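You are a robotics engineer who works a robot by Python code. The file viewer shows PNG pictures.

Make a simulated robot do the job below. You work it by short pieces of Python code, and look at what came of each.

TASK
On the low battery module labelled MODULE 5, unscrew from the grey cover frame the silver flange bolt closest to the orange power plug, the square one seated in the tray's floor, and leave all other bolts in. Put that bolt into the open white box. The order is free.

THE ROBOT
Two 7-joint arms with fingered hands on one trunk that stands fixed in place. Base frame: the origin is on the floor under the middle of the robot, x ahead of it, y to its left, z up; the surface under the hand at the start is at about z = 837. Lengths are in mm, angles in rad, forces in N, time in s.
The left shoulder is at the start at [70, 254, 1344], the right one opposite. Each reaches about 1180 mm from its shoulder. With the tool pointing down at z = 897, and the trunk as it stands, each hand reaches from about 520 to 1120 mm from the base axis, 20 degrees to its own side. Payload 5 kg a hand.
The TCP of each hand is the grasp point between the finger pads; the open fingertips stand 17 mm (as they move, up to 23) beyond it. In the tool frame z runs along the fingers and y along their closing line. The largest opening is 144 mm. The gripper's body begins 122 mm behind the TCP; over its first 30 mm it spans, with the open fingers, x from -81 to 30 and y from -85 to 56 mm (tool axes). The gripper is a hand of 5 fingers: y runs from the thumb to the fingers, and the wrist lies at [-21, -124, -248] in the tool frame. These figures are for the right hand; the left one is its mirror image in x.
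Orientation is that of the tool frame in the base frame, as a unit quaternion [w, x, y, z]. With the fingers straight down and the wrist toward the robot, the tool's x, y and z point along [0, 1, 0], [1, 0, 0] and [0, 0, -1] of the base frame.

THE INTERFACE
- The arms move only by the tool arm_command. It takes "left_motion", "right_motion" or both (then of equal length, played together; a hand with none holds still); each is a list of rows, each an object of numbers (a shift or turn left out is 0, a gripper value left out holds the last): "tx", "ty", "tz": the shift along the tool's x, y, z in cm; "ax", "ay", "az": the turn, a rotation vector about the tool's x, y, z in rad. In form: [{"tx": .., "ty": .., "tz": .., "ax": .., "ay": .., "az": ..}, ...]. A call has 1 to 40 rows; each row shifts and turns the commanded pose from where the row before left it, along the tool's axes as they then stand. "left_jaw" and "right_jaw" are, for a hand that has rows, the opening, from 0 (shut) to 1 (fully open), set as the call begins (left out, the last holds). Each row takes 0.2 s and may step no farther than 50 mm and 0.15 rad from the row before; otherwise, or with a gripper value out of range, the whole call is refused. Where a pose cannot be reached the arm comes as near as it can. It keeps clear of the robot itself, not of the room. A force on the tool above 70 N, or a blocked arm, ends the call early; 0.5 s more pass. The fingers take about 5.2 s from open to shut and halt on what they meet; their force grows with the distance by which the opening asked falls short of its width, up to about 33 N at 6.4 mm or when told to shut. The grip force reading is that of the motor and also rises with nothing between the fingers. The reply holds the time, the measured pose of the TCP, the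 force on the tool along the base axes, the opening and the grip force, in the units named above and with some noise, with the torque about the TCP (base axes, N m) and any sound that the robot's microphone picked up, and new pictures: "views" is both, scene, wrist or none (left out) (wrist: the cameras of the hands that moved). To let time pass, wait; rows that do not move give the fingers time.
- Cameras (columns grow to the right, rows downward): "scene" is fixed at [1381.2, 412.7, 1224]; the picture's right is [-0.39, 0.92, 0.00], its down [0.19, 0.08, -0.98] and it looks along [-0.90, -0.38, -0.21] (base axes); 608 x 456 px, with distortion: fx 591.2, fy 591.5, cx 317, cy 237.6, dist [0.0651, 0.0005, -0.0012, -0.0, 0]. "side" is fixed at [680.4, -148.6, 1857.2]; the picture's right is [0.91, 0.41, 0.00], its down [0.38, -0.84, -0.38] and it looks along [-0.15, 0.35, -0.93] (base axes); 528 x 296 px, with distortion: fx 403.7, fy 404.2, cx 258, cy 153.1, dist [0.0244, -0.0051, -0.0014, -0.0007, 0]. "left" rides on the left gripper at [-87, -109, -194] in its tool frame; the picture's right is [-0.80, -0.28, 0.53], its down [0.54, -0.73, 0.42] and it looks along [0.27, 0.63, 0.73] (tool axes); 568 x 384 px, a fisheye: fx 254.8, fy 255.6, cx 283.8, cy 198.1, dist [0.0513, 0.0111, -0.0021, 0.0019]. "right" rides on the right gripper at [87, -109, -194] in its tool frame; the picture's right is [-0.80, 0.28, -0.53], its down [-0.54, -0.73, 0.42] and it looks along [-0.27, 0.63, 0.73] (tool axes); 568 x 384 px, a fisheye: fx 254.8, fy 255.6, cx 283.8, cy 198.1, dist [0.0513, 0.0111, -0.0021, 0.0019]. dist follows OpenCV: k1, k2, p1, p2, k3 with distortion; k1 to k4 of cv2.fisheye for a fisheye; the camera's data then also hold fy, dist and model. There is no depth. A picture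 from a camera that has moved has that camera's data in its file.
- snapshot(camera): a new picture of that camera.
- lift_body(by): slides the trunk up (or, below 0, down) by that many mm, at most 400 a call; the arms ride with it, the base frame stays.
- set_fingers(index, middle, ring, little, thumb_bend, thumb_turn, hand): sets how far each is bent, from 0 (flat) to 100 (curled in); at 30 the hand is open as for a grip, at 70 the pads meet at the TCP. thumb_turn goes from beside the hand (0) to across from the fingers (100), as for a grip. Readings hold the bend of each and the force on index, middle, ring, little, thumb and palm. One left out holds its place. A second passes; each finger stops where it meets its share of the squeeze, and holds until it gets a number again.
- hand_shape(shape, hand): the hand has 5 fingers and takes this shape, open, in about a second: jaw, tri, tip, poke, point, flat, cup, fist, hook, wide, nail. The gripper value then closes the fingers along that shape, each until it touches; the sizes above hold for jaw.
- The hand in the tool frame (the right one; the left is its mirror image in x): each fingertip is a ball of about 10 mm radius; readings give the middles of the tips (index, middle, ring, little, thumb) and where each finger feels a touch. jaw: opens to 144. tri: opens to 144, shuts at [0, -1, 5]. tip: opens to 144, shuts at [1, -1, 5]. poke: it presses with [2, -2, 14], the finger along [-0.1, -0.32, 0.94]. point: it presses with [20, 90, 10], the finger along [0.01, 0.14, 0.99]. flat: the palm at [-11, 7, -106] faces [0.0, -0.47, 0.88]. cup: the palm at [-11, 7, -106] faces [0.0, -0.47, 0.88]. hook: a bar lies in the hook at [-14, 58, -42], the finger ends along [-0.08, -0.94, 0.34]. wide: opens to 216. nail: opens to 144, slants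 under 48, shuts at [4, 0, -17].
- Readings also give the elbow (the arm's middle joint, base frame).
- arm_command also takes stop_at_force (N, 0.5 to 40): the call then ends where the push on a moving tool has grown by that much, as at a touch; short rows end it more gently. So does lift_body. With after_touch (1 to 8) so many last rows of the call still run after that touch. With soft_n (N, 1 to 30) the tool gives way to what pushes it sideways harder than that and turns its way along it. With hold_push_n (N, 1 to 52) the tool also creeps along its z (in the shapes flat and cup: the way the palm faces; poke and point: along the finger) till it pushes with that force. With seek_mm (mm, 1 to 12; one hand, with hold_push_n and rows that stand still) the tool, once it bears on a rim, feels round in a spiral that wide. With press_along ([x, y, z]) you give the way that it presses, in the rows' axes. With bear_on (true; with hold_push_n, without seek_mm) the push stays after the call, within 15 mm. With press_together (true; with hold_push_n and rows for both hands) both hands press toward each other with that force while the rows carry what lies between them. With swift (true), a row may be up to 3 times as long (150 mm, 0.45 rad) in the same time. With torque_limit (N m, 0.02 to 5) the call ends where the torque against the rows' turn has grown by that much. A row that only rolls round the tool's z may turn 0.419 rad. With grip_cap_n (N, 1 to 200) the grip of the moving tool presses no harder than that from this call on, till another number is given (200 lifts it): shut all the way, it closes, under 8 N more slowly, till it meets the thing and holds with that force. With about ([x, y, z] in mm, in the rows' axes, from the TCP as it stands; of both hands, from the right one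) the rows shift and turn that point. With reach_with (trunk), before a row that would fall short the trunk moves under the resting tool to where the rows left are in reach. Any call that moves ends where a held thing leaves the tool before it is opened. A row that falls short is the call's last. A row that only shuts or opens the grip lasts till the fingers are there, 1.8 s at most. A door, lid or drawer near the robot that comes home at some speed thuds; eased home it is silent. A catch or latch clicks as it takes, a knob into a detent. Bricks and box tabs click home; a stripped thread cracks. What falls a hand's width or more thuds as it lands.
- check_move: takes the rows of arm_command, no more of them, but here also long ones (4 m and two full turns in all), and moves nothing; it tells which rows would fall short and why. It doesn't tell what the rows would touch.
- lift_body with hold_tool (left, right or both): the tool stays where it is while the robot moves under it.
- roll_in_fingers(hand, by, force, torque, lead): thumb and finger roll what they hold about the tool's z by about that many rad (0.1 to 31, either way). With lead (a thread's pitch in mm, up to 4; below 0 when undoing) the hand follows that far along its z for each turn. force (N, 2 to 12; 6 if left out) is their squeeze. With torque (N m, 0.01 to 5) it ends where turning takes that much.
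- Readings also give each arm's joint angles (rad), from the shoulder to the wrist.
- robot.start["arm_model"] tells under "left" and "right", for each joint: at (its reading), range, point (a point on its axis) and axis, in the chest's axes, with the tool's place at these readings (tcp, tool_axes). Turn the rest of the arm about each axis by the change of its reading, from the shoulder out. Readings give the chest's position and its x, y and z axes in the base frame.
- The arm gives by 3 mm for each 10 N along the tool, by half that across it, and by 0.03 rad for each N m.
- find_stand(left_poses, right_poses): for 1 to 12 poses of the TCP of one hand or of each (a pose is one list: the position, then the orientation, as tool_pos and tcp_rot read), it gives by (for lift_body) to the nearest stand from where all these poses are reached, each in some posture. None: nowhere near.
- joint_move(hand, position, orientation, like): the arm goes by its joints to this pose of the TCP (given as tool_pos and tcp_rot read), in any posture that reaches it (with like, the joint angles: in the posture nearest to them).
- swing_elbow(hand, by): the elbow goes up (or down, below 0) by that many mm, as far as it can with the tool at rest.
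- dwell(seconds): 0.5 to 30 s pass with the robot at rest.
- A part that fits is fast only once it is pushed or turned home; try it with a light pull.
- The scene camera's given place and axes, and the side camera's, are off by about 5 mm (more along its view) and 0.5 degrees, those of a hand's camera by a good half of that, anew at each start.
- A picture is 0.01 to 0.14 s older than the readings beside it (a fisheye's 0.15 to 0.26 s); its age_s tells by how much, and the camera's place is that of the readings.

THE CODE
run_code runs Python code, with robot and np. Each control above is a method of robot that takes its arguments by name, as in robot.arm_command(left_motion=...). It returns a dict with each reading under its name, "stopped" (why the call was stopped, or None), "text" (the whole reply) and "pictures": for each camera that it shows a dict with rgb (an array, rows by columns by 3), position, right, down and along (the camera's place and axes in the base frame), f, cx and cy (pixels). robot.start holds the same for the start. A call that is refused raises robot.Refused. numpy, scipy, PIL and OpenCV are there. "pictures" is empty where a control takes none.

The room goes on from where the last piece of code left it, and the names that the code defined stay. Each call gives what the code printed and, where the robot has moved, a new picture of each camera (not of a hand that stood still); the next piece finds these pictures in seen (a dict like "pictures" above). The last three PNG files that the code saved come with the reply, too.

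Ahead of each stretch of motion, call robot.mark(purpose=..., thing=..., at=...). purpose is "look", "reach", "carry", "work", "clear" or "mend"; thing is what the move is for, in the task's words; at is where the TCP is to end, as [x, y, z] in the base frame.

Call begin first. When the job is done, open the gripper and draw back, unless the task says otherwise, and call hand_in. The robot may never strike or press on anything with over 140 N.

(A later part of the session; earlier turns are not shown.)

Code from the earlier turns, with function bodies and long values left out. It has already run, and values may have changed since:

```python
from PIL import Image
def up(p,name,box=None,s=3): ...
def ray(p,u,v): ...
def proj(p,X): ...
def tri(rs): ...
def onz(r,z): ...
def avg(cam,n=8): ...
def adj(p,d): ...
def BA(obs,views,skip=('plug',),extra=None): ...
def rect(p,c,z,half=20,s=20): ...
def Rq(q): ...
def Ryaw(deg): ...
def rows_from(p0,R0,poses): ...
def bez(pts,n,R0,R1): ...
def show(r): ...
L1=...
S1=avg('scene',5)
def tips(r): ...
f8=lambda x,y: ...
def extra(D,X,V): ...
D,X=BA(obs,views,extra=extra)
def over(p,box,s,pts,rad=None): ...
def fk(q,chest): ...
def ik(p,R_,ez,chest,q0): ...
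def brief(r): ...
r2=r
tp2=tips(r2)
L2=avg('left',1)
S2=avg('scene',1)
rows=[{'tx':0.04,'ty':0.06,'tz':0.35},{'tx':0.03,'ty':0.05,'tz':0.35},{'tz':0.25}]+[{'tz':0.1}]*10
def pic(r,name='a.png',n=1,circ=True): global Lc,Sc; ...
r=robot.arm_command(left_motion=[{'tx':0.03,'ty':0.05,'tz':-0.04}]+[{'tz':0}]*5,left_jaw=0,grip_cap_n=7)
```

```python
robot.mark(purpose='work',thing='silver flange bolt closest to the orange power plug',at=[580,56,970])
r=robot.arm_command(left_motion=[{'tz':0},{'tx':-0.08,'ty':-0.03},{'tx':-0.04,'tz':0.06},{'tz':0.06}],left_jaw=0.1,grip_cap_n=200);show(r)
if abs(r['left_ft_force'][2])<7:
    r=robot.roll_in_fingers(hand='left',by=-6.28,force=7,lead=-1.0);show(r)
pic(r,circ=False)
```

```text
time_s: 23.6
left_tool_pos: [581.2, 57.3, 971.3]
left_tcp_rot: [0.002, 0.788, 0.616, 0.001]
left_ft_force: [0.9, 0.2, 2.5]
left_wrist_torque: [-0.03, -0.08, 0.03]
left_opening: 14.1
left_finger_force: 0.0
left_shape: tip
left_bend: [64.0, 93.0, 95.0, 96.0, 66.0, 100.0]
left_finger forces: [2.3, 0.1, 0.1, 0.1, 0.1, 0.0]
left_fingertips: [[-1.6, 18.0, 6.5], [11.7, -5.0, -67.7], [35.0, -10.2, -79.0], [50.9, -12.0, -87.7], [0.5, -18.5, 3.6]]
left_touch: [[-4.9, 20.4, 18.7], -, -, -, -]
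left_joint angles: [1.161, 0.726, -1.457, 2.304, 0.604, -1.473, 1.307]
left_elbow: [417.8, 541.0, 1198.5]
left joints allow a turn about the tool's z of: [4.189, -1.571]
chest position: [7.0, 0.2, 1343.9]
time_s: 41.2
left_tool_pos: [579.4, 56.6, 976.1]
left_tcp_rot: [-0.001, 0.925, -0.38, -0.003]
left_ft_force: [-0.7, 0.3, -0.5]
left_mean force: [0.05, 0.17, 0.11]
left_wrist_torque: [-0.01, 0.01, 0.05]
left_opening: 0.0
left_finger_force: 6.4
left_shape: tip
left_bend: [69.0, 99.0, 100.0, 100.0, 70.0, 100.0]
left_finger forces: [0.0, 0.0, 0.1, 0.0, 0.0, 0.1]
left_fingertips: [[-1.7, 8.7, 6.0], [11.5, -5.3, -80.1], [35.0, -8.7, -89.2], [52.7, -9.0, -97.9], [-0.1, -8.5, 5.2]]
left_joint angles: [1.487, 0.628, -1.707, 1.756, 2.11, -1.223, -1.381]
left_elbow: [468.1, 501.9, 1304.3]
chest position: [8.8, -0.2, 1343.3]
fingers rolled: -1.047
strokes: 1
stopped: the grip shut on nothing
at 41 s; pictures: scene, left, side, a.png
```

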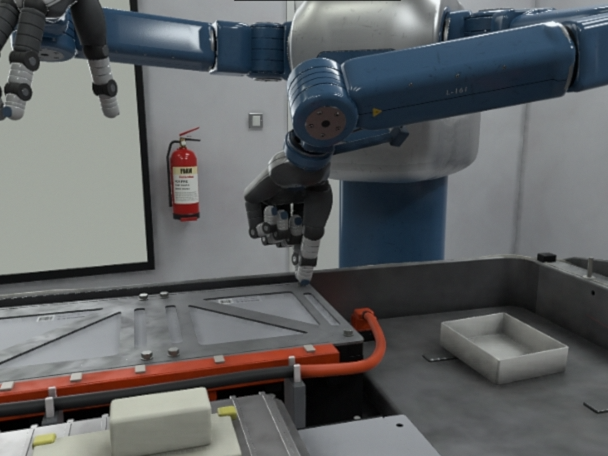

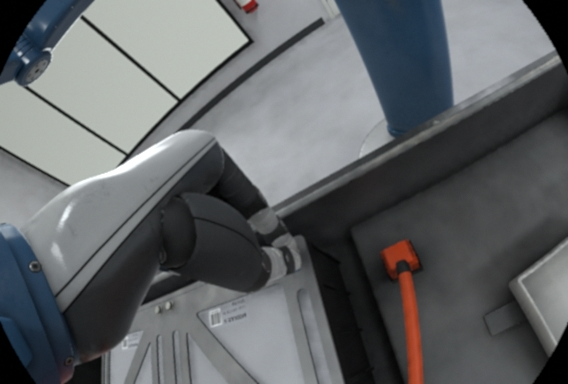

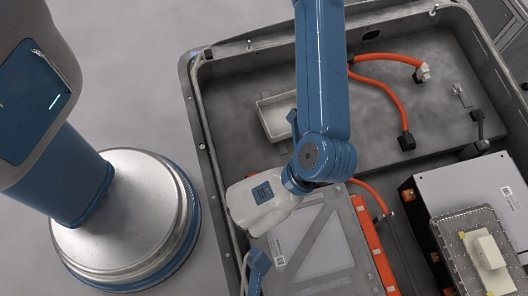

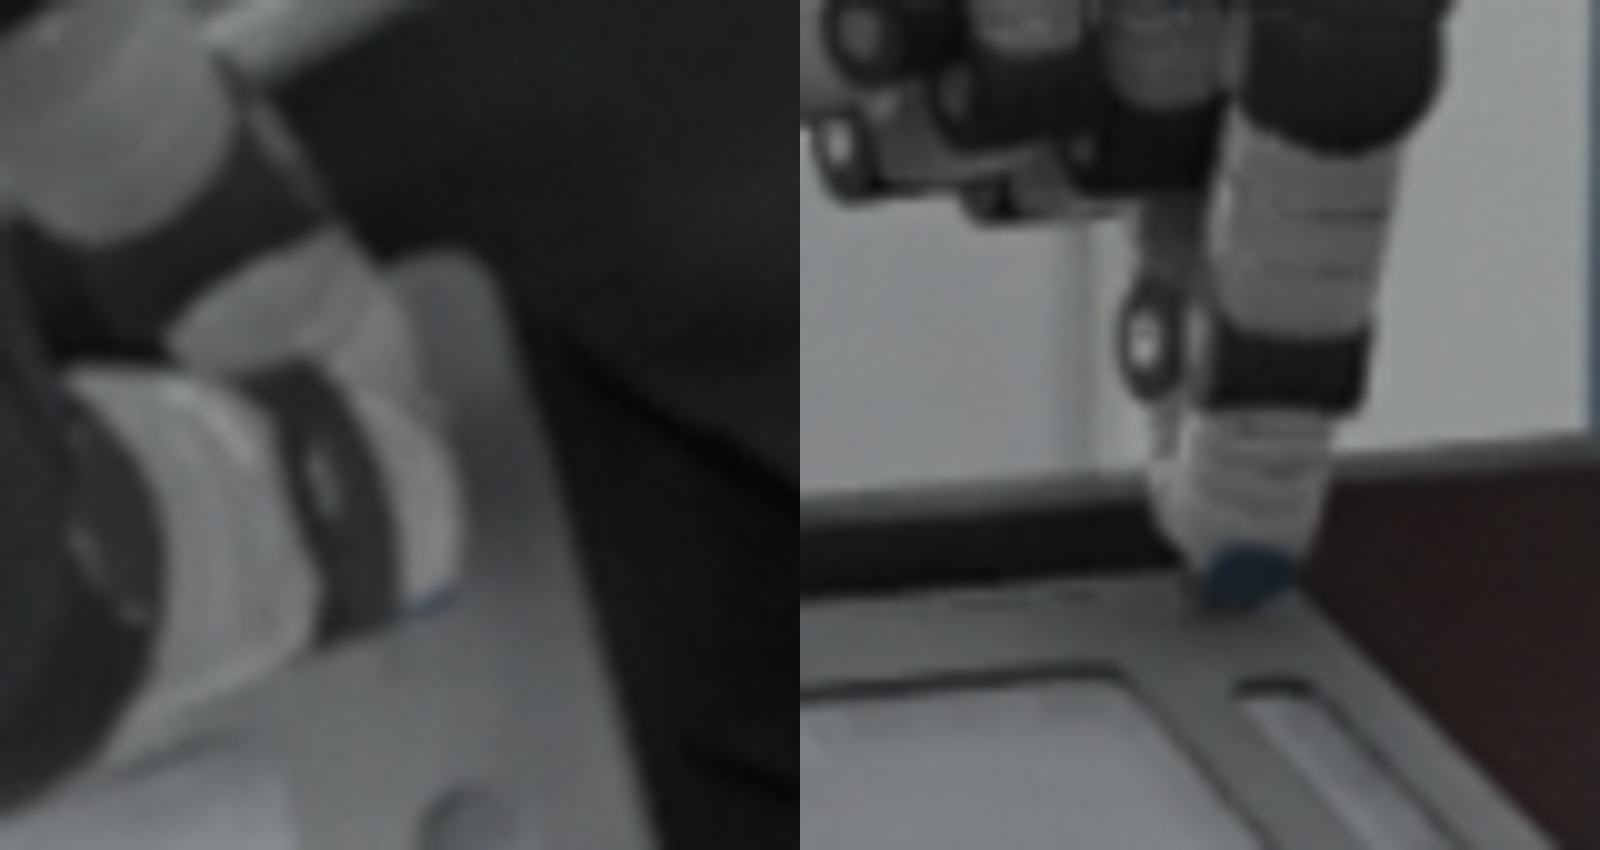

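```python
L3=avg('left',4);r3=r
ims=[np.array(Image.fromarray(rect(adj(L3,D['left']),c,X['A'][2]-10,40,8)).rotate(-39.5,Image.BICUBIC)) for c in([672,-4],[822,-186])]
Image.fromarray(np.hstack(ims)).save('b.png')
B=np.array([578.0,55.2])
def yaw_of(r):
    y=Rq(r['left_tcp_rot']).apply([0,1,0]);return np.degrees(np.arctan2(y[1],y[0]))
Rn=Rq(r['left_tcp_rot']);print(yaw_of(r),'bolt in tool',Rn.inv().apply(np.r_[B,962]-r['left_tool_pos']))
print(robot.check_move(left_motion=[{'az':-0.2094}]*15)['text'])
robot.mark(purpose='mend',thing='silver flange bolt closest to the orange power plug',at=[578,55,970])
d=Rn.inv().apply(np.r_[B,962]-r['left_tool_pos'])[:2]-np.array([-0.8,-0.6])
rows=[{'tz':0},{'tx':d[0]/20,'ty':d[1]/20},{'tx':d[0]/20,'ty':d[1]/20},{'tz':0.1},{'tz':0.2},{'tz':0.15},{'tz':0.1}]
r=robot.arm_command(left_motion=rows,left_jaw=0.11);show(r)
pic(r)
```

```text
-134.66669914986383 bolt in tool [ 0.07745609  1.97380252 14.10064198]
every row is in reach
left fingertips at the last pose, as now bent (base frame): [[588.0, 62.0, 971.0], [567.0, 60.0, 1057.0], [549.0, 74.0, 1067.0], [537.0, 86.0, 1075.0], [574.0, 51.0, 972.0]]
time_s: 43.5
left_tool_pos: [577.9, 53.5, 971.6]
left_tcp_rot: [-0.001, 0.925, -0.38, -0.003]
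left_ft_force: [-0.1, -0.3, 0.1]
left_wrist_torque: [-0.01, 0.01, -0.02]
left_opening: 14.1
left_finger_force: 0.0
left_shape: tip
left_bend: [65.0, 93.0, 95.0, 96.0, 66.0, 100.0]
left_finger forces: [0.5, 0.0, 0.0, 0.0, 0.1, 0.1]
left_fingertips: [[-0.9, 18.3, 6.6], [12.0, -6.3, -68.0], [35.3, -10.4, -78.6], [51.7, -12.4, -88.2], [0.4, -18.5, 4.8]]
left_touch: [[-5.2, 19.8, 18.5], -, -, -, -]
left_joint angles: [1.48, 0.625, -1.709, 1.754, 2.103, -1.218, -1.379]
left_elbow: [468.0, 500.7, 1301.4]
left joints allow a turn about the tool's z of: [2.094, -3.665]
chest position: [8.9, -0.2, 1343.3]
at 43 s; pictures: scene, left, side, b.png, a.png
```

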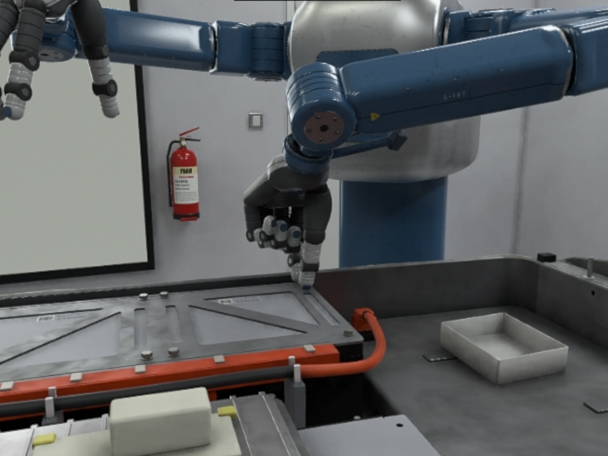

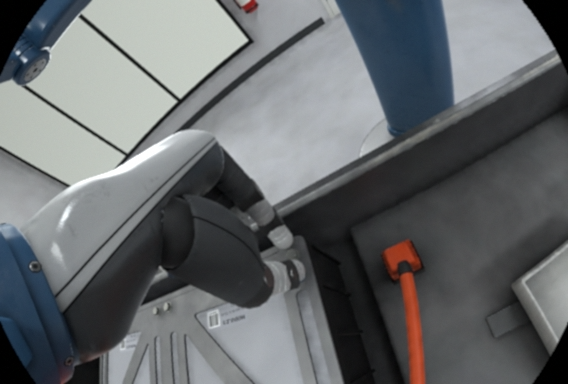

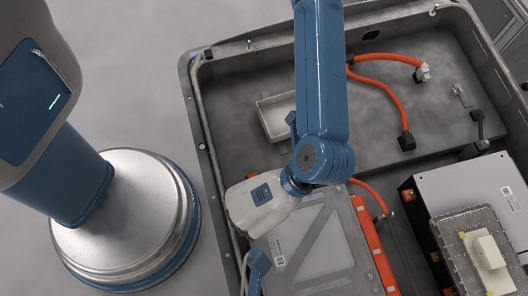

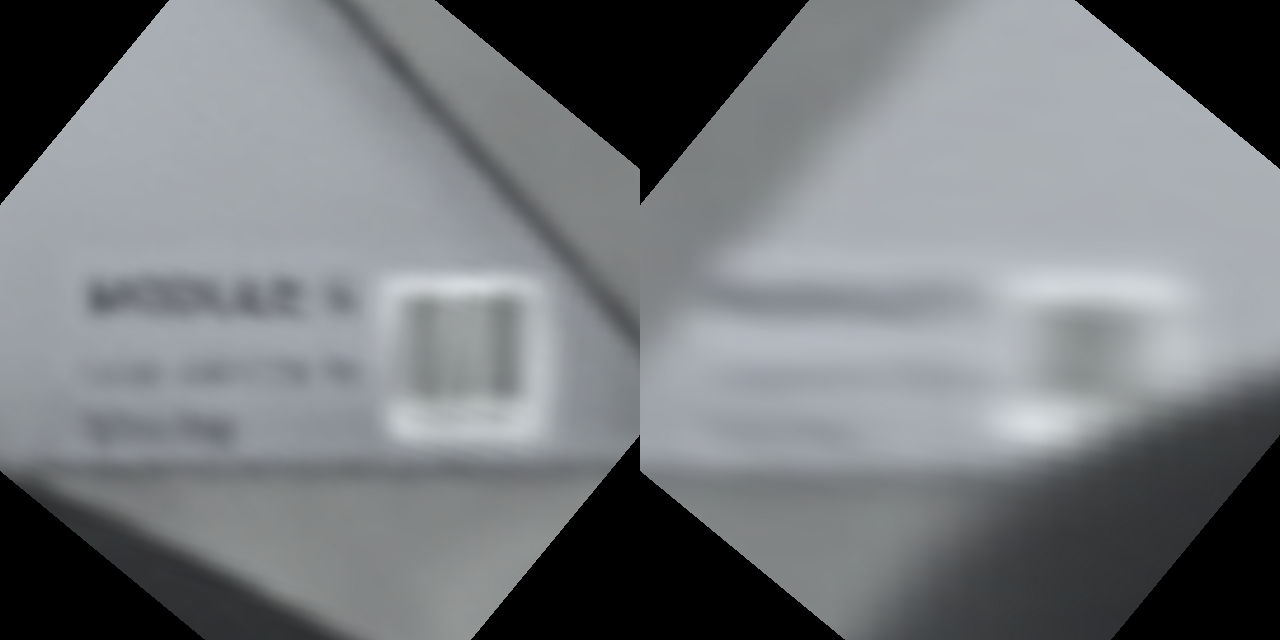

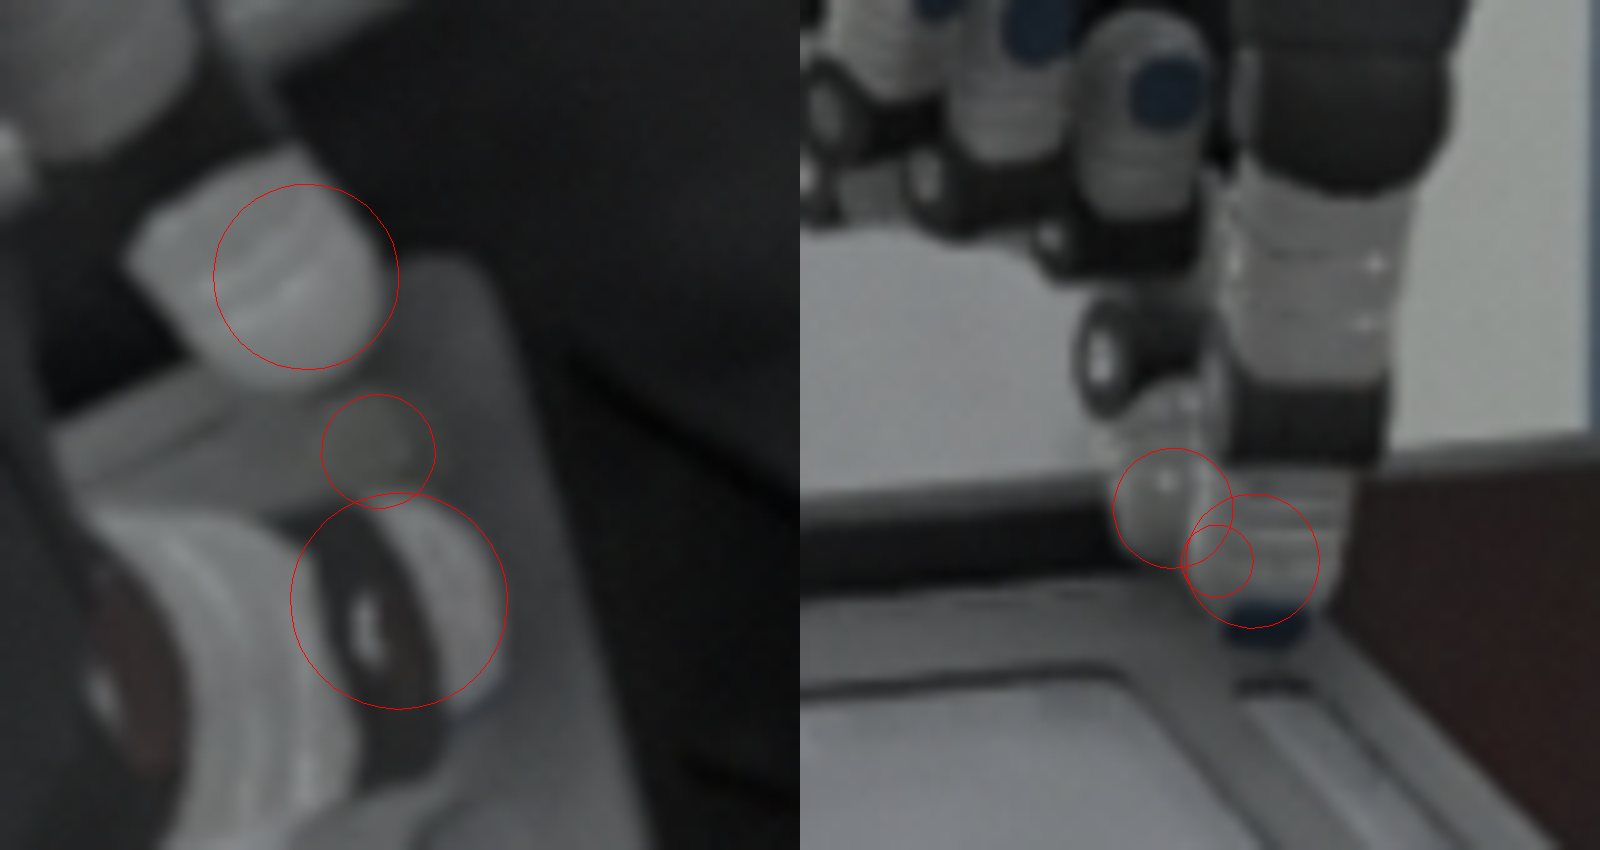

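```python
L4=Lc;r4=r
robot.mark(purpose='work',thing='silver flange bolt closest to the orange power plug',at=[578,54,970])
r=robot.arm_command(left_motion=[{'tz':0}]*2,hold_push_n=6);brief(r);print(r.get('left_touch'))
r=robot.arm_command(left_motion=[{'tz':0}]*3,left_jaw=0,grip_cap_n=9,hold_push_n=6);show(r)
pic(r,circ=False)
```

```text
44.2 [578.6, 52.9, 970.7] F [0.1, 0.6, 6.1] op 14.8 ff [3.9, 0.1, 0.1, 0.0, 2.6, 0.0] idx [-0.9, 17.1, 5.9] th [0.4, -18.5, 4.8] None
[[-5.1, 19.0, 17.7], None, None, None, [-4.6, -24.1, 18.0]]
time_s: 45.7
left_tool_pos: [577.5, 53.1, 971.4]
left_tcp_rot: [0.0, 0.925, -0.38, -0.001]
left_ft_force: [-1.4, -2.2, 6.3]
left_mean force: [-1.26, -1.83, 6.65]
left_wrist_torque: [0.0, 0.0, 0.0]
left_opening: 1.1
left_finger_force: 4.7
left_shape: tip
left_bend: [68.0, 97.0, 98.0, 99.0, 71.0, 100.0]
left_finger forces: [7.1, 0.0, 0.0, 0.1, 4.1, 0.0]
left_fingertips: [[-2.6, 11.0, 6.1], [12.0, -6.0, -74.9], [36.2, -8.8, -85.5], [52.2, -9.3, -93.4], [0.6, -11.5, 3.9]]
left_touch: [[-1.8, 6.9, 12.0], -, -, -, [-1.7, -5.5, 12.0]]
left_joint angles: [1.478, 0.625, -1.707, 1.758, 2.098, -1.215, -1.377]
left_elbow: [469.1, 498.6, 1301.1]
left joints allow a turn about the tool's z of: [2.094, -3.665]
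chest position: [8.0, -0.9, 1342.2]
at 46 s; pictures: scene, left, side, a.png
```

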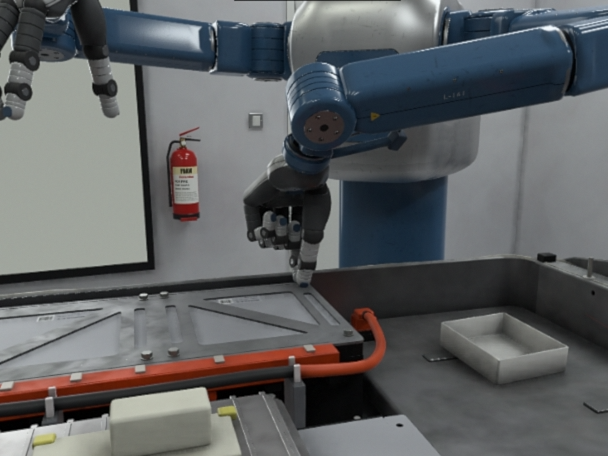

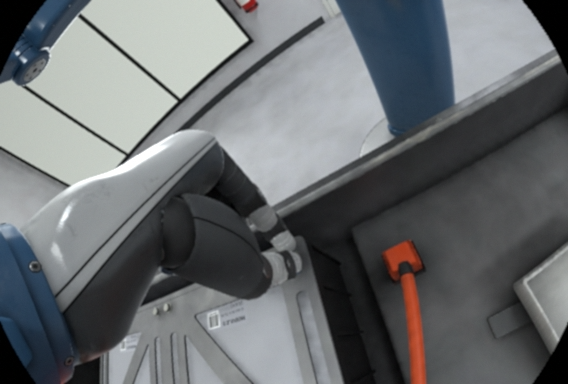

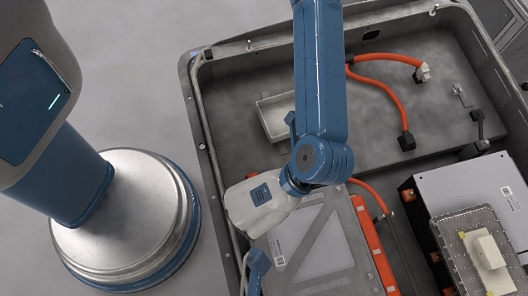

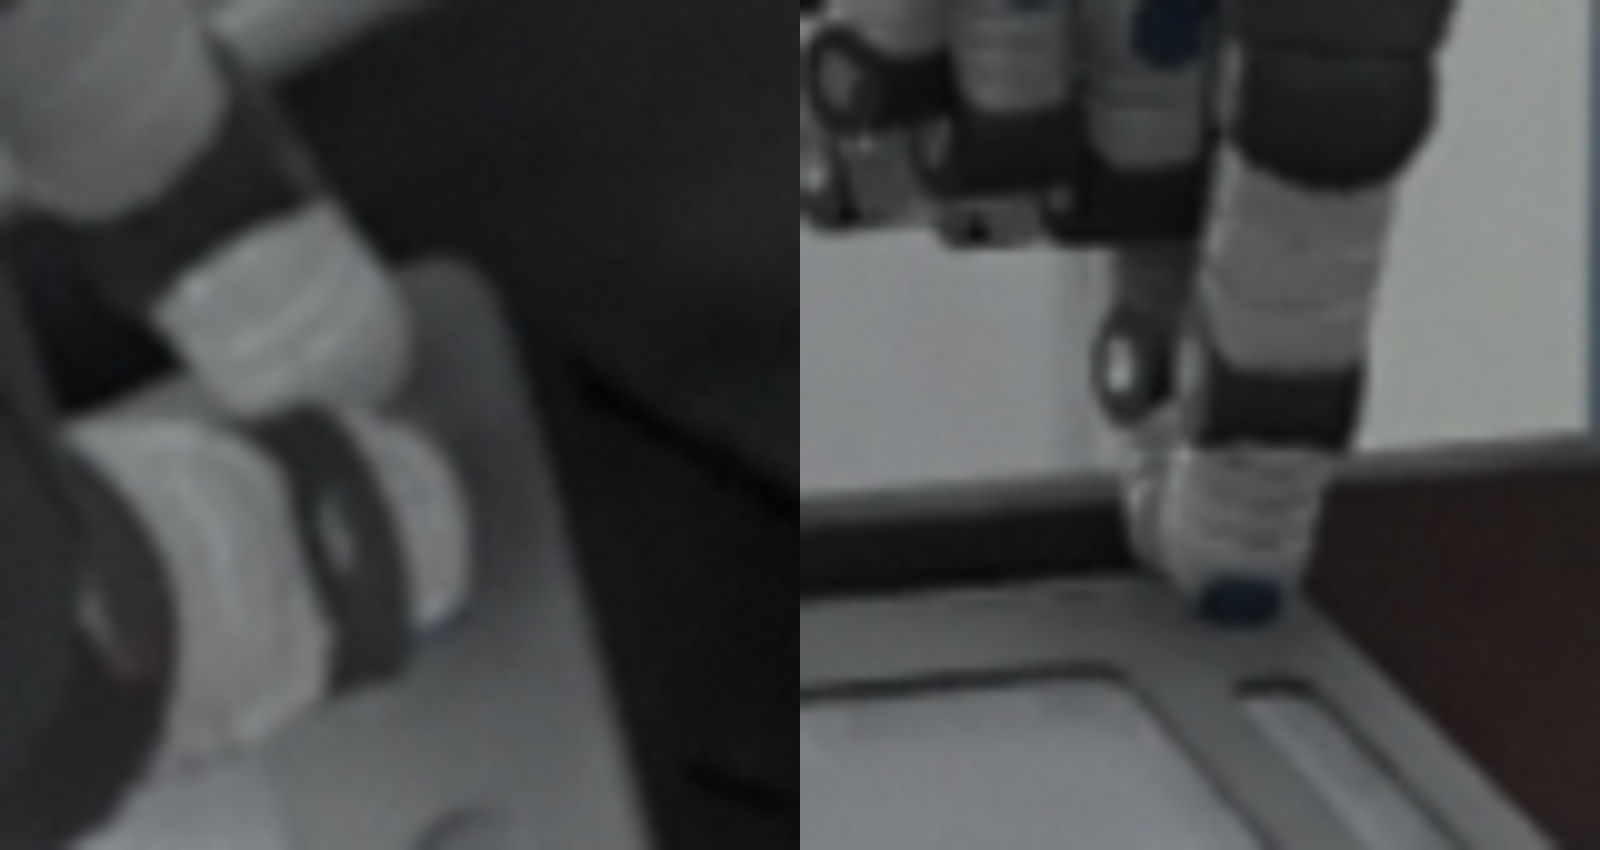

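```python
robot.mark(purpose='work',thing='silver flange bolt closest to the orange power plug',at=[578,56,971])
def turn_rows(total,step,lead=0):
    n=int(np.ceil(abs(total)/step))+2; w=np.ones(n); w[[0,-1]]=.33; w[[1,-2]]=.67; w*=total/w.sum()
    return [{'az':float(a),'tz':float(a/(2*np.pi)*lead/10)} for a in w]
r=robot.arm_command(left_motion=turn_rows(-np.pi,0.17),hold_push_n=6,about=[-1.3,-0.3,12],torque_limit=0.6);show(r);print(yaw_of(r))
pic(r,circ=False)
```

```text
time_s: 50.2
left_tool_pos: [577.4, 57.0, 972.8]
left_tcp_rot: [0.002, 0.382, 0.924, 0.001]
left_ft_force: [-2.9, 2.2, 9.0]
left_wrist_torque: [0.01, 0.14, 0.01]
left_opening: 3.2
left_finger_force: 5.1
left_shape: tip
left_bend: [70.0, 97.0, 99.0, 100.0, 72.0, 100.0]
left_finger forces: [0.0, 0.0, 0.0, 0.1, 11.6, 0.0]
left_fingertips: [[-1.7, 9.3, 5.1], [12.1, -5.1, -75.9], [35.8, -7.6, -87.2], [51.8, -9.3, -95.6], [1.8, -8.2, 2.2]]
left_touch: [-, -, -, -, [1.0, -4.0, 9.8]]
left_joint angles: [1.361, 0.428, -1.655, 2.14, 0.902, -2.042, 2.421]
left_elbow: [499.4, 415.9, 1249.5]
left joints allow a turn about the tool's z of: [2.094, -0.524]
chest position: [7.5, -0.9, 1343.4]
45.07793233072349
at 50 s; pictures: scene, left, side, a.png
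```

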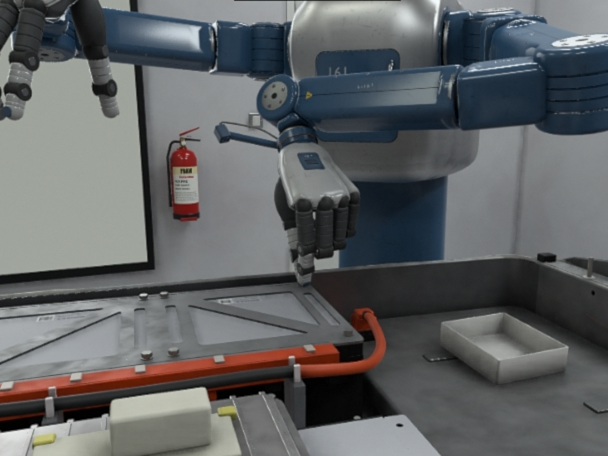

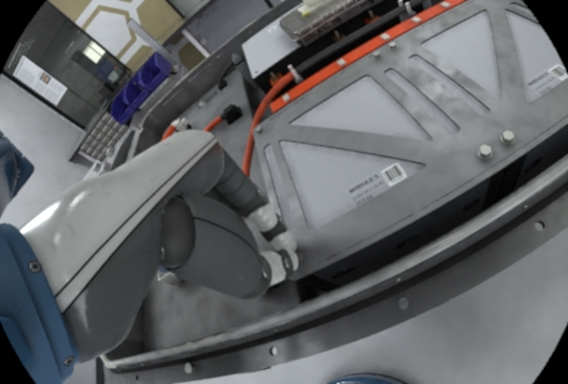

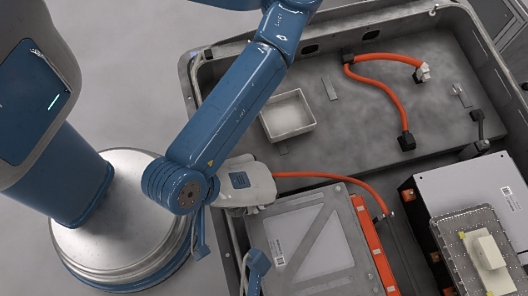

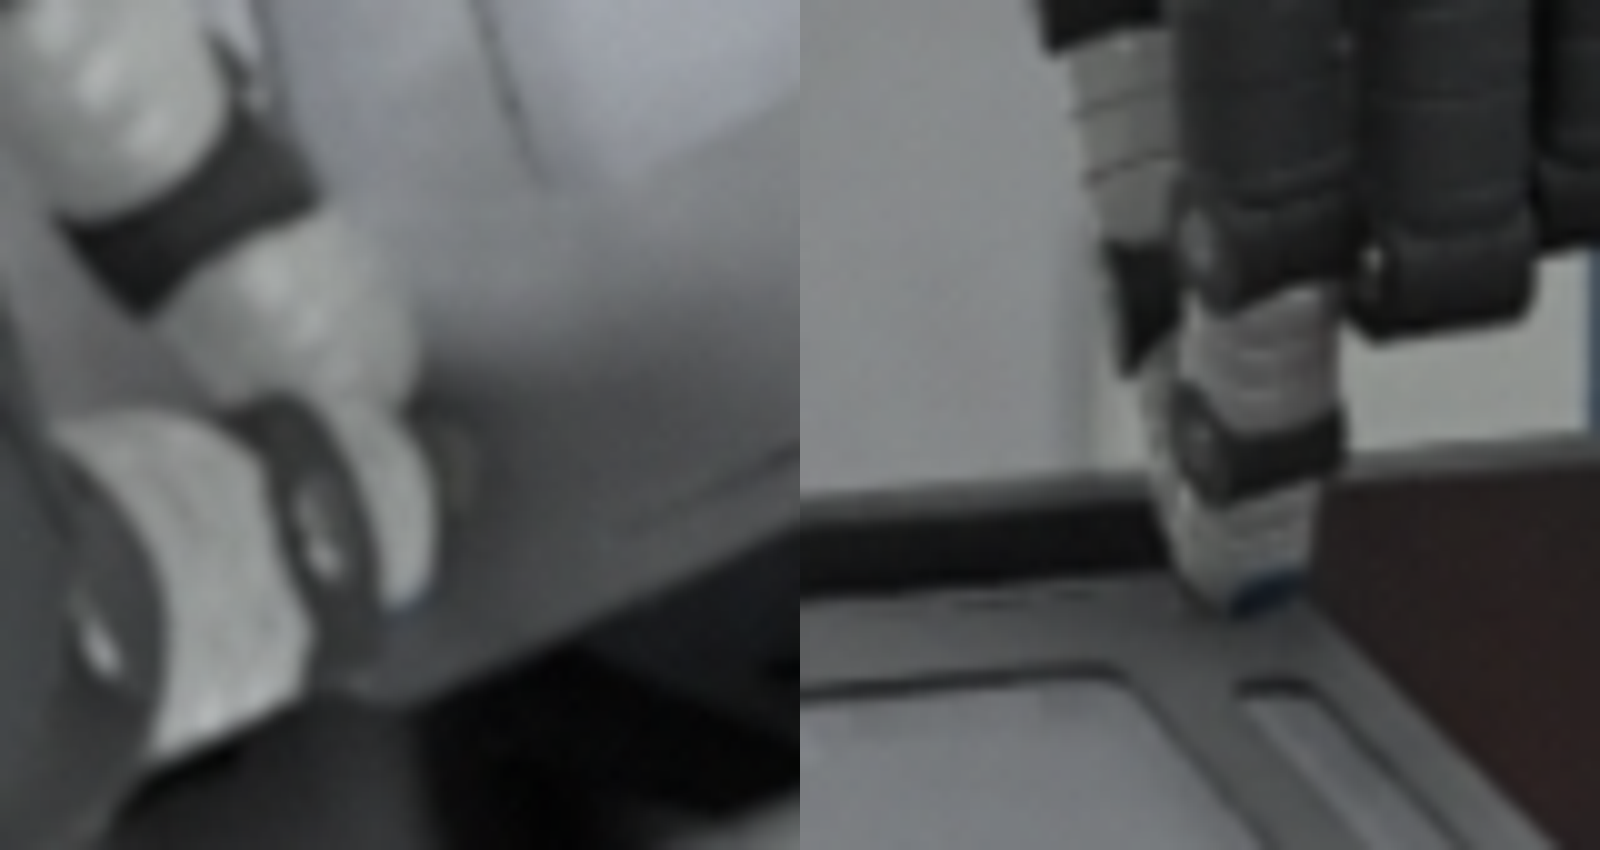

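```python
robot.mark(purpose='mend',thing='silver flange bolt closest to the orange power plug',at=[578,57,995])
r=robot.arm_command(left_motion=[{'tz':-0.5},{'tz':-1.0,'az':0.05},{'tz':-0.7,'az':0.07},{'tz':-0.3,'az':0.055}],left_jaw=0.1);brief(r)
r=robot.hand_shape(shape='nail',hand='left');show(r)
r5=r;L5=avg('left',2);L5=avg('left',6);S5=avg('scene',6)
def crop(p,box,s): return np.array(Image.fromarray(p['rgb']).crop(box).resize(((box[2]-box[0])*s,(box[3]-box[1])*s),Image.BICUBIC))
def norm(a): 
    a=a.astype(float);lo,hi=np.percentile(a,[0.2,99.8]);return np.clip((a-lo)/(hi-lo)*255,0,255).astype(np.uint8)
Image.fromarray(np.hstack([norm(crop(p,(289,272,314,295),24)) for p in(S1,S5)])).save('a.png')
Image.fromarray(np.hstack([norm(rect(adj(p,D['left']),X['A'],962,12,22)) for p in(L1,L4,L5)])).save('b.png')
ims=[np.array(Image.fromarray(rect(adj(L5,D['left']),c,X['A'][2]-10,40,8)).rotate(-39.5,Image.BICUBIC)) for c in([672,-4],[822,-186])]
Image.fromarray(np.hstack(ims)).save('c.png')
```

```text
51.6 [578.5, 57.1, 995.4] F [-0.7, 1.1, 0.0] op 14.0 ff [0.1, 0.0, 0.1, 0.0, 0.0, 0.0] idx [-1.2, 16.7, 5.7] th [-0.3, -18.7, 3.9] None
time_s: 52.5
left_tool_pos: [578.4, 56.9, 995.4]
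left_tcp_rot: [-0.001, 0.459, 0.889, 0.003]
left_ft_force: [0.2, -0.4, 0.3]
left_wrist_torque: [-0.04, -0.01, 0.03]
left_opening: 138.4
left_finger_force: 0.1
left_shape: nail
left_bend: [30.0, 93.0, 95.0, 96.0, 33.0, 97.0]
left_finger forces: [0.1, 0.0, 0.0, 0.0, 0.1, 0.0]
left_fingertips: [[0.6, 81.2, 3.8], [11.9, -4.9, -67.2], [34.6, -10.5, -78.1], [51.6, -10.7, -88.3], [-0.5, -81.6, 2.2]]
left_joint angles: [1.534, 0.447, -1.78, 2.201, 0.956, -1.888, 2.351]
left_elbow: [503.6, 423.5, 1320.0]
chest position: [7.4, -1.1, 1343.5]
at 53 s; pictures: scene, left, side, a.png, b.png, c.png
```

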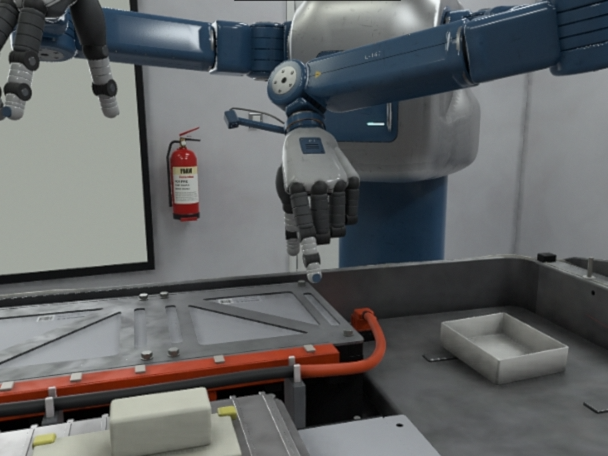

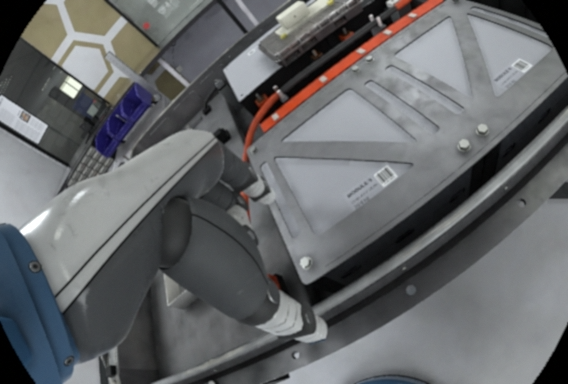

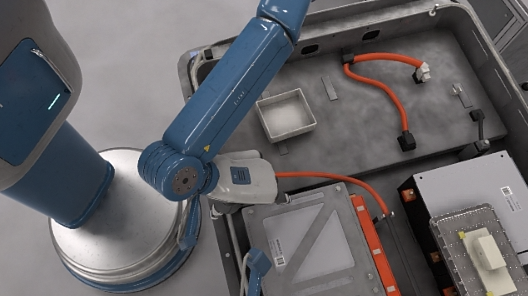

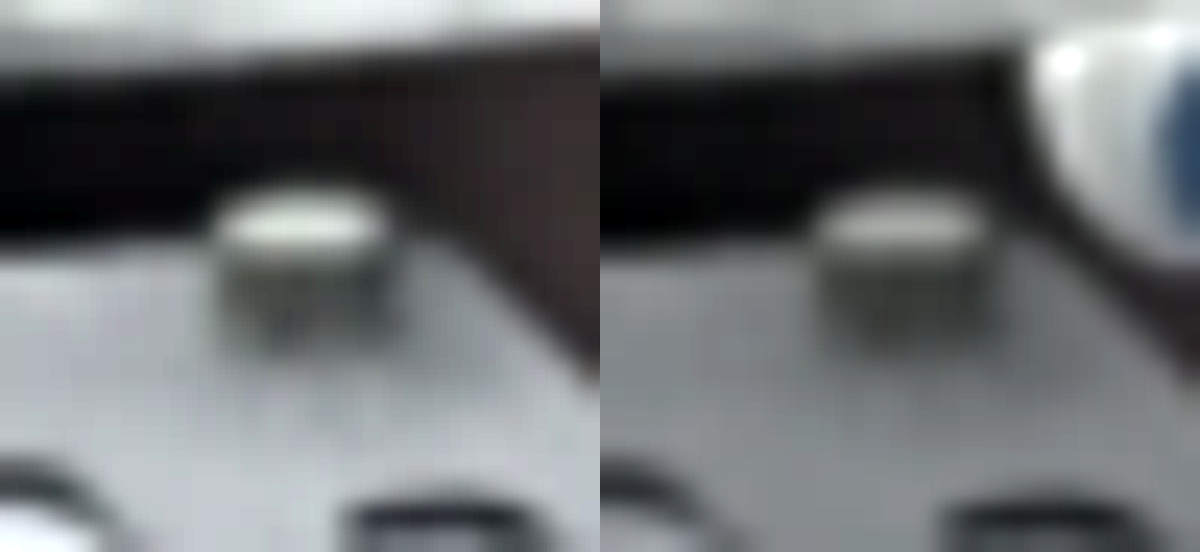

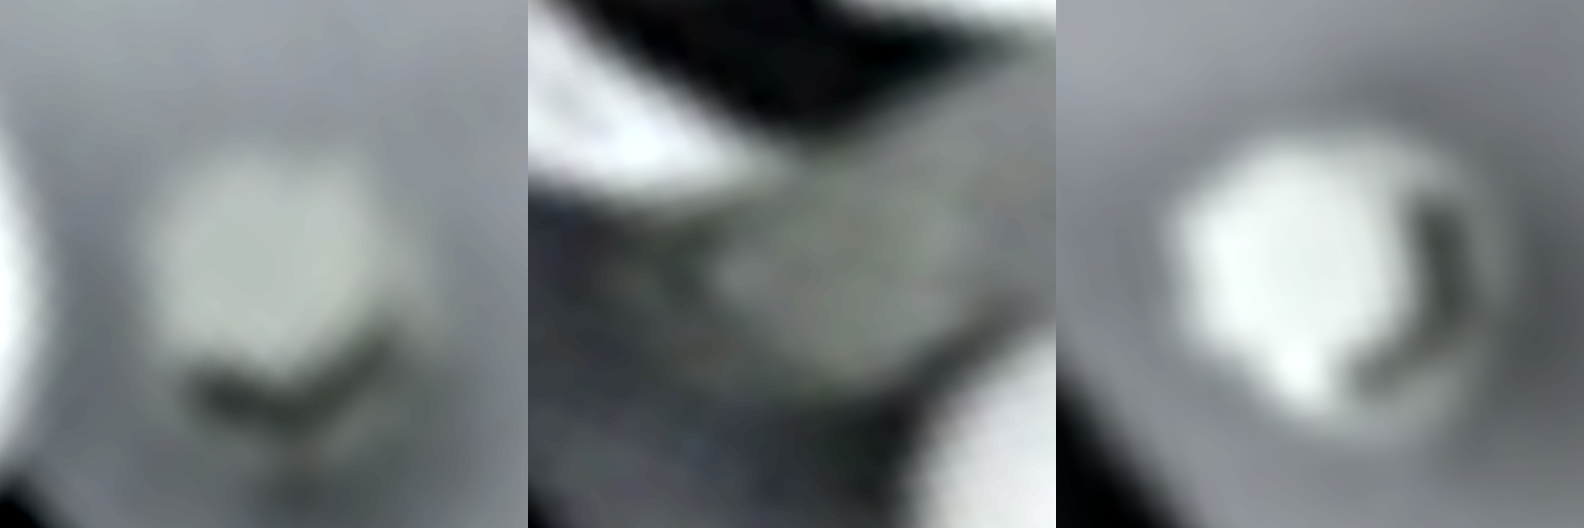

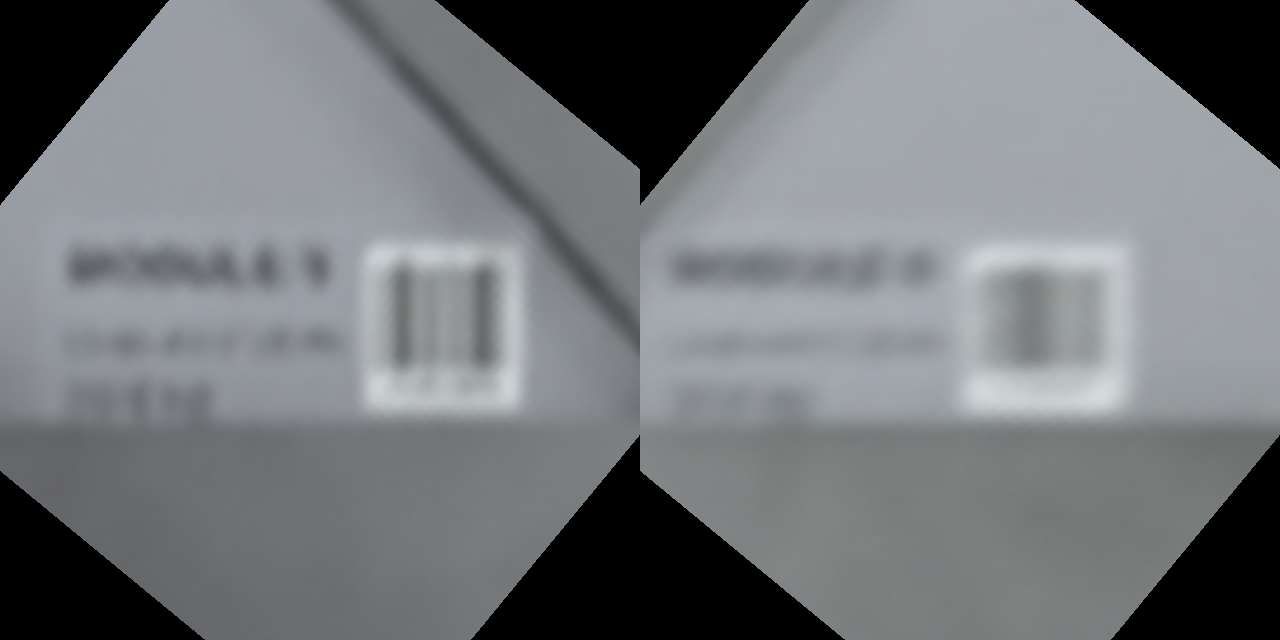

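```python
def go(r,pos,yaw,n=None,step=0.3,**kw):
    # from the measured pose: level out, roll to the yaw and shift, on one eased path
    p0=np.array(r['left_tool_pos']);y0=yaw_of(r)
    if y0>100:y0-=360
    dy=np.radians(yaw-y0)
    if n is None: n=int(np.ceil(abs(dy)/step))+2
    w=np.ones(n)
    if n>3: w[[0,-1]]=.4; w[[1,-2]]=.8
    s=np.cumsum(w)/w.sum()
    poses=[(p0+(np.array(pos)-p0)*u,Ryaw(y0+(yaw-y0)*u)) for u in s]
    rows=rows_from(p0,Ryaw(y0),poses)
    for q in rows: q.pop('ax');q.pop('ay')
    return rows
robot.mark(purpose='reach',thing='silver flange bolt closest to the orange power plug',at=[582,56,950])
G=np.r_[B,985]-Ryaw(-82).apply([-4,0,0])
rows=go(r,G,-82,n=18);print(robot.check_move(left_motion=rows)['text'])
r=robot.arm_command(left_motion=rows,left_jaw=0.15,grip_cap_n=200);show(r)
def pic(r,name='a.png',n=1,circ=False):
    global Lc,Sc
    tp=tips(r);Lc=avg('left',n);Sc=avg('scene',n)
    pts=[tp[0],tp[4],X['A']] if circ else []
    Image.fromarray(np.hstack([norm(over(adj(Lc,D['left']),(245,205,325,290),10,pts,[9.3,10,5.5])),norm(over(adj(Sc,D['scene']),(260,220,340,305),10,pts,[9.3,10,5.5]))])).save(name)
pic(r,circ=True)
```

```text
every row is in reach
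left fingertips at the last pose, as now bent (base frame): [[592.0, -25.0, 980.0], [592.0, 62.0, 1052.0], [614.0, 70.0, 1063.0], [631.0, 73.0, 1073.0], [570.0, 137.0, 982.0]]
time_s: 56.5
left_tool_pos: [581.1, 55.0, 984.2]
left_tcp_rot: [-0.003, 0.998, 0.067, -0.003]
left_ft_force: [0.1, 0.4, 1.1]
left_wrist_torque: [0.0, 0.0, 0.01]
left_opening: 21.7
left_finger_force: 0.1
left_shape: nail
left_bend: [72.0, 93.0, 95.0, 96.0, 49.0, 100.0]
left_finger forces: [0.1, 0.0, 0.1, 0.1, 0.0, 0.0]
left_fingertips: [[-4.7, 20.1, -16.0], [11.5, -6.7, -66.4], [34.6, -10.5, -78.1], [51.4, -11.9, -89.2], [-2.1, -22.2, -17.6]]
left_joint angles: [1.778, 0.752, -2.079, 2.056, 1.724, -0.552, -0.295]
left_elbow: [428.1, 549.8, 1405.1]
left joints allow a turn about the tool's z of: [2.967, 0.0]
chest position: [8.3, 0.2, 1346.4]
at 56 s; pictures: scene, left, side, a.png
```

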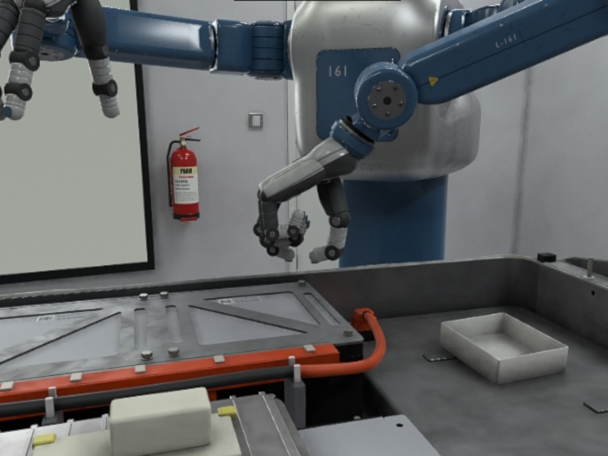

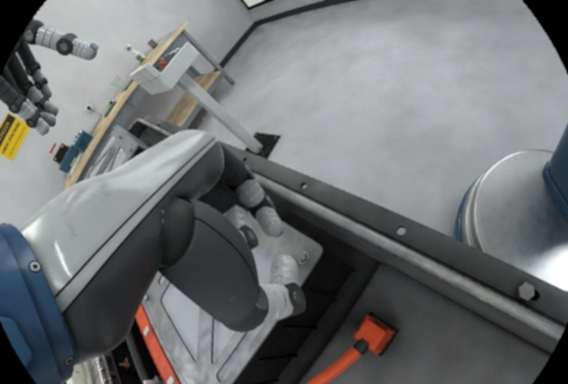

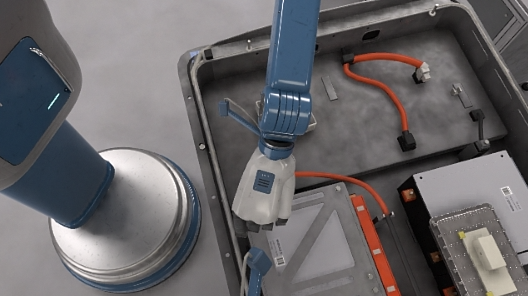

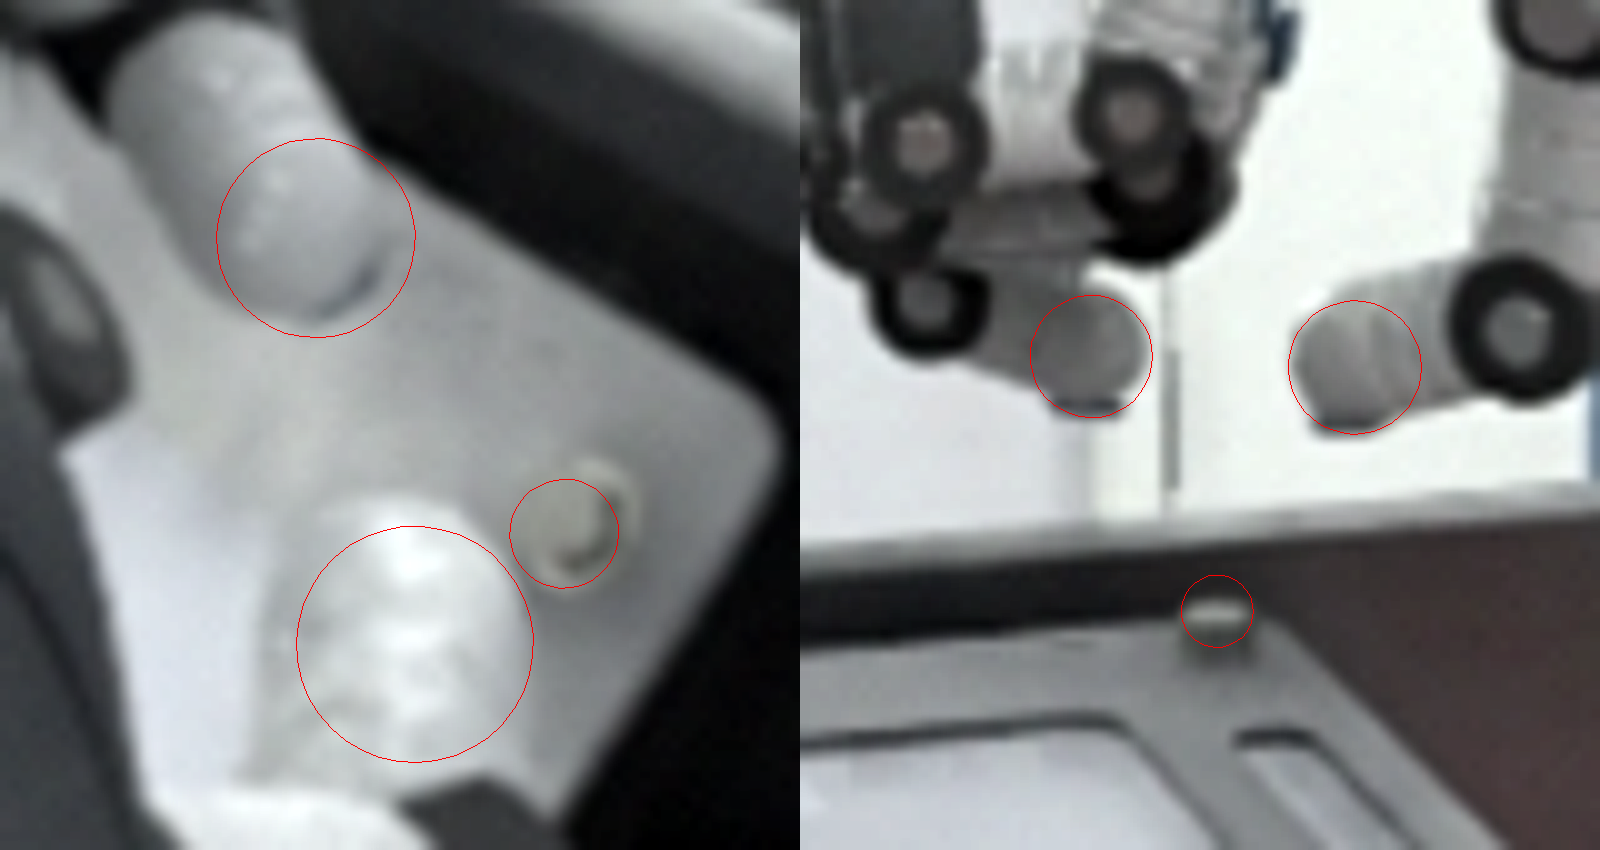

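```python
Rn=Rq(r['left_tcp_rot'])
d=Rn.inv().apply(np.r_[B,962]-r['left_tool_pos'])[:2]-np.array([-3.6,-0.5]);print(d)
robot.mark(purpose='reach',thing='silver flange bolt closest to the orange power plug',at=[581.5,55,948])
rows=[{'tx':d[0]/60,'ty':d[1]/60,'tz':0.5}]*6+[{'tz':0.25}]+[{'tz':0.12}]*8
r=robot.arm_command(left_motion=rows,stop_at_force=3);show(r)
print(robot.check_move(left_motion=[{'az':-0.15}]*14)['text'])
pic(r,circ=True)
```

```text
[0.67855556 0.02928214]
time_s: 59.8
left_tool_pos: [581.4, 56.6, 948.4]
left_tcp_rot: [-0.002, 0.998, 0.067, -0.003]
left_ft_force: [-0.1, 0.0, 2.0]
left_wrist_torque: [-0.05, 0.02, -0.01]
left_opening: 21.5
left_finger_force: 0.2
left_shape: nail
left_bend: [72.0, 93.0, 95.0, 96.0, 49.0, 100.0]
left_finger forces: [1.8, 0.0, 0.0, 0.0, 0.0, 0.0]
left_fingertips: [[-4.7, 20.1, -16.0], [11.5, -6.7, -66.4], [34.6, -10.5, -78.1], [51.4, -11.9, -89.2], [-3.6, -23.2, -16.6]]
left_touch: [[-9.3, 15.0, -4.4], -, -, -, -]
left_joint angles: [1.747, 0.735, -2.115, 2.033, 1.693, -0.504, -0.297]
left_elbow: [434.5, 547.3, 1383.5]
left joints allow a turn about the tool's z of: [2.967, 0.0]
chest position: [6.8, -0.4, 1339.8]
stopped in row 14 (left hand): the force on the tool changed by as much as was asked; the commanded pose now lies on the row's line, as far along as the tool got
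every row is in reach
left fingertips at the last pose, as now bent (base frame): [[601.0, 65.0, 963.0], [570.0, 61.0, 1014.0], [552.0, 77.0, 1025.0], [541.0, 88.0, 1035.0], [565.0, 39.0, 964.0]]
at 60 s; pictures: scene, left, side, a.png
```

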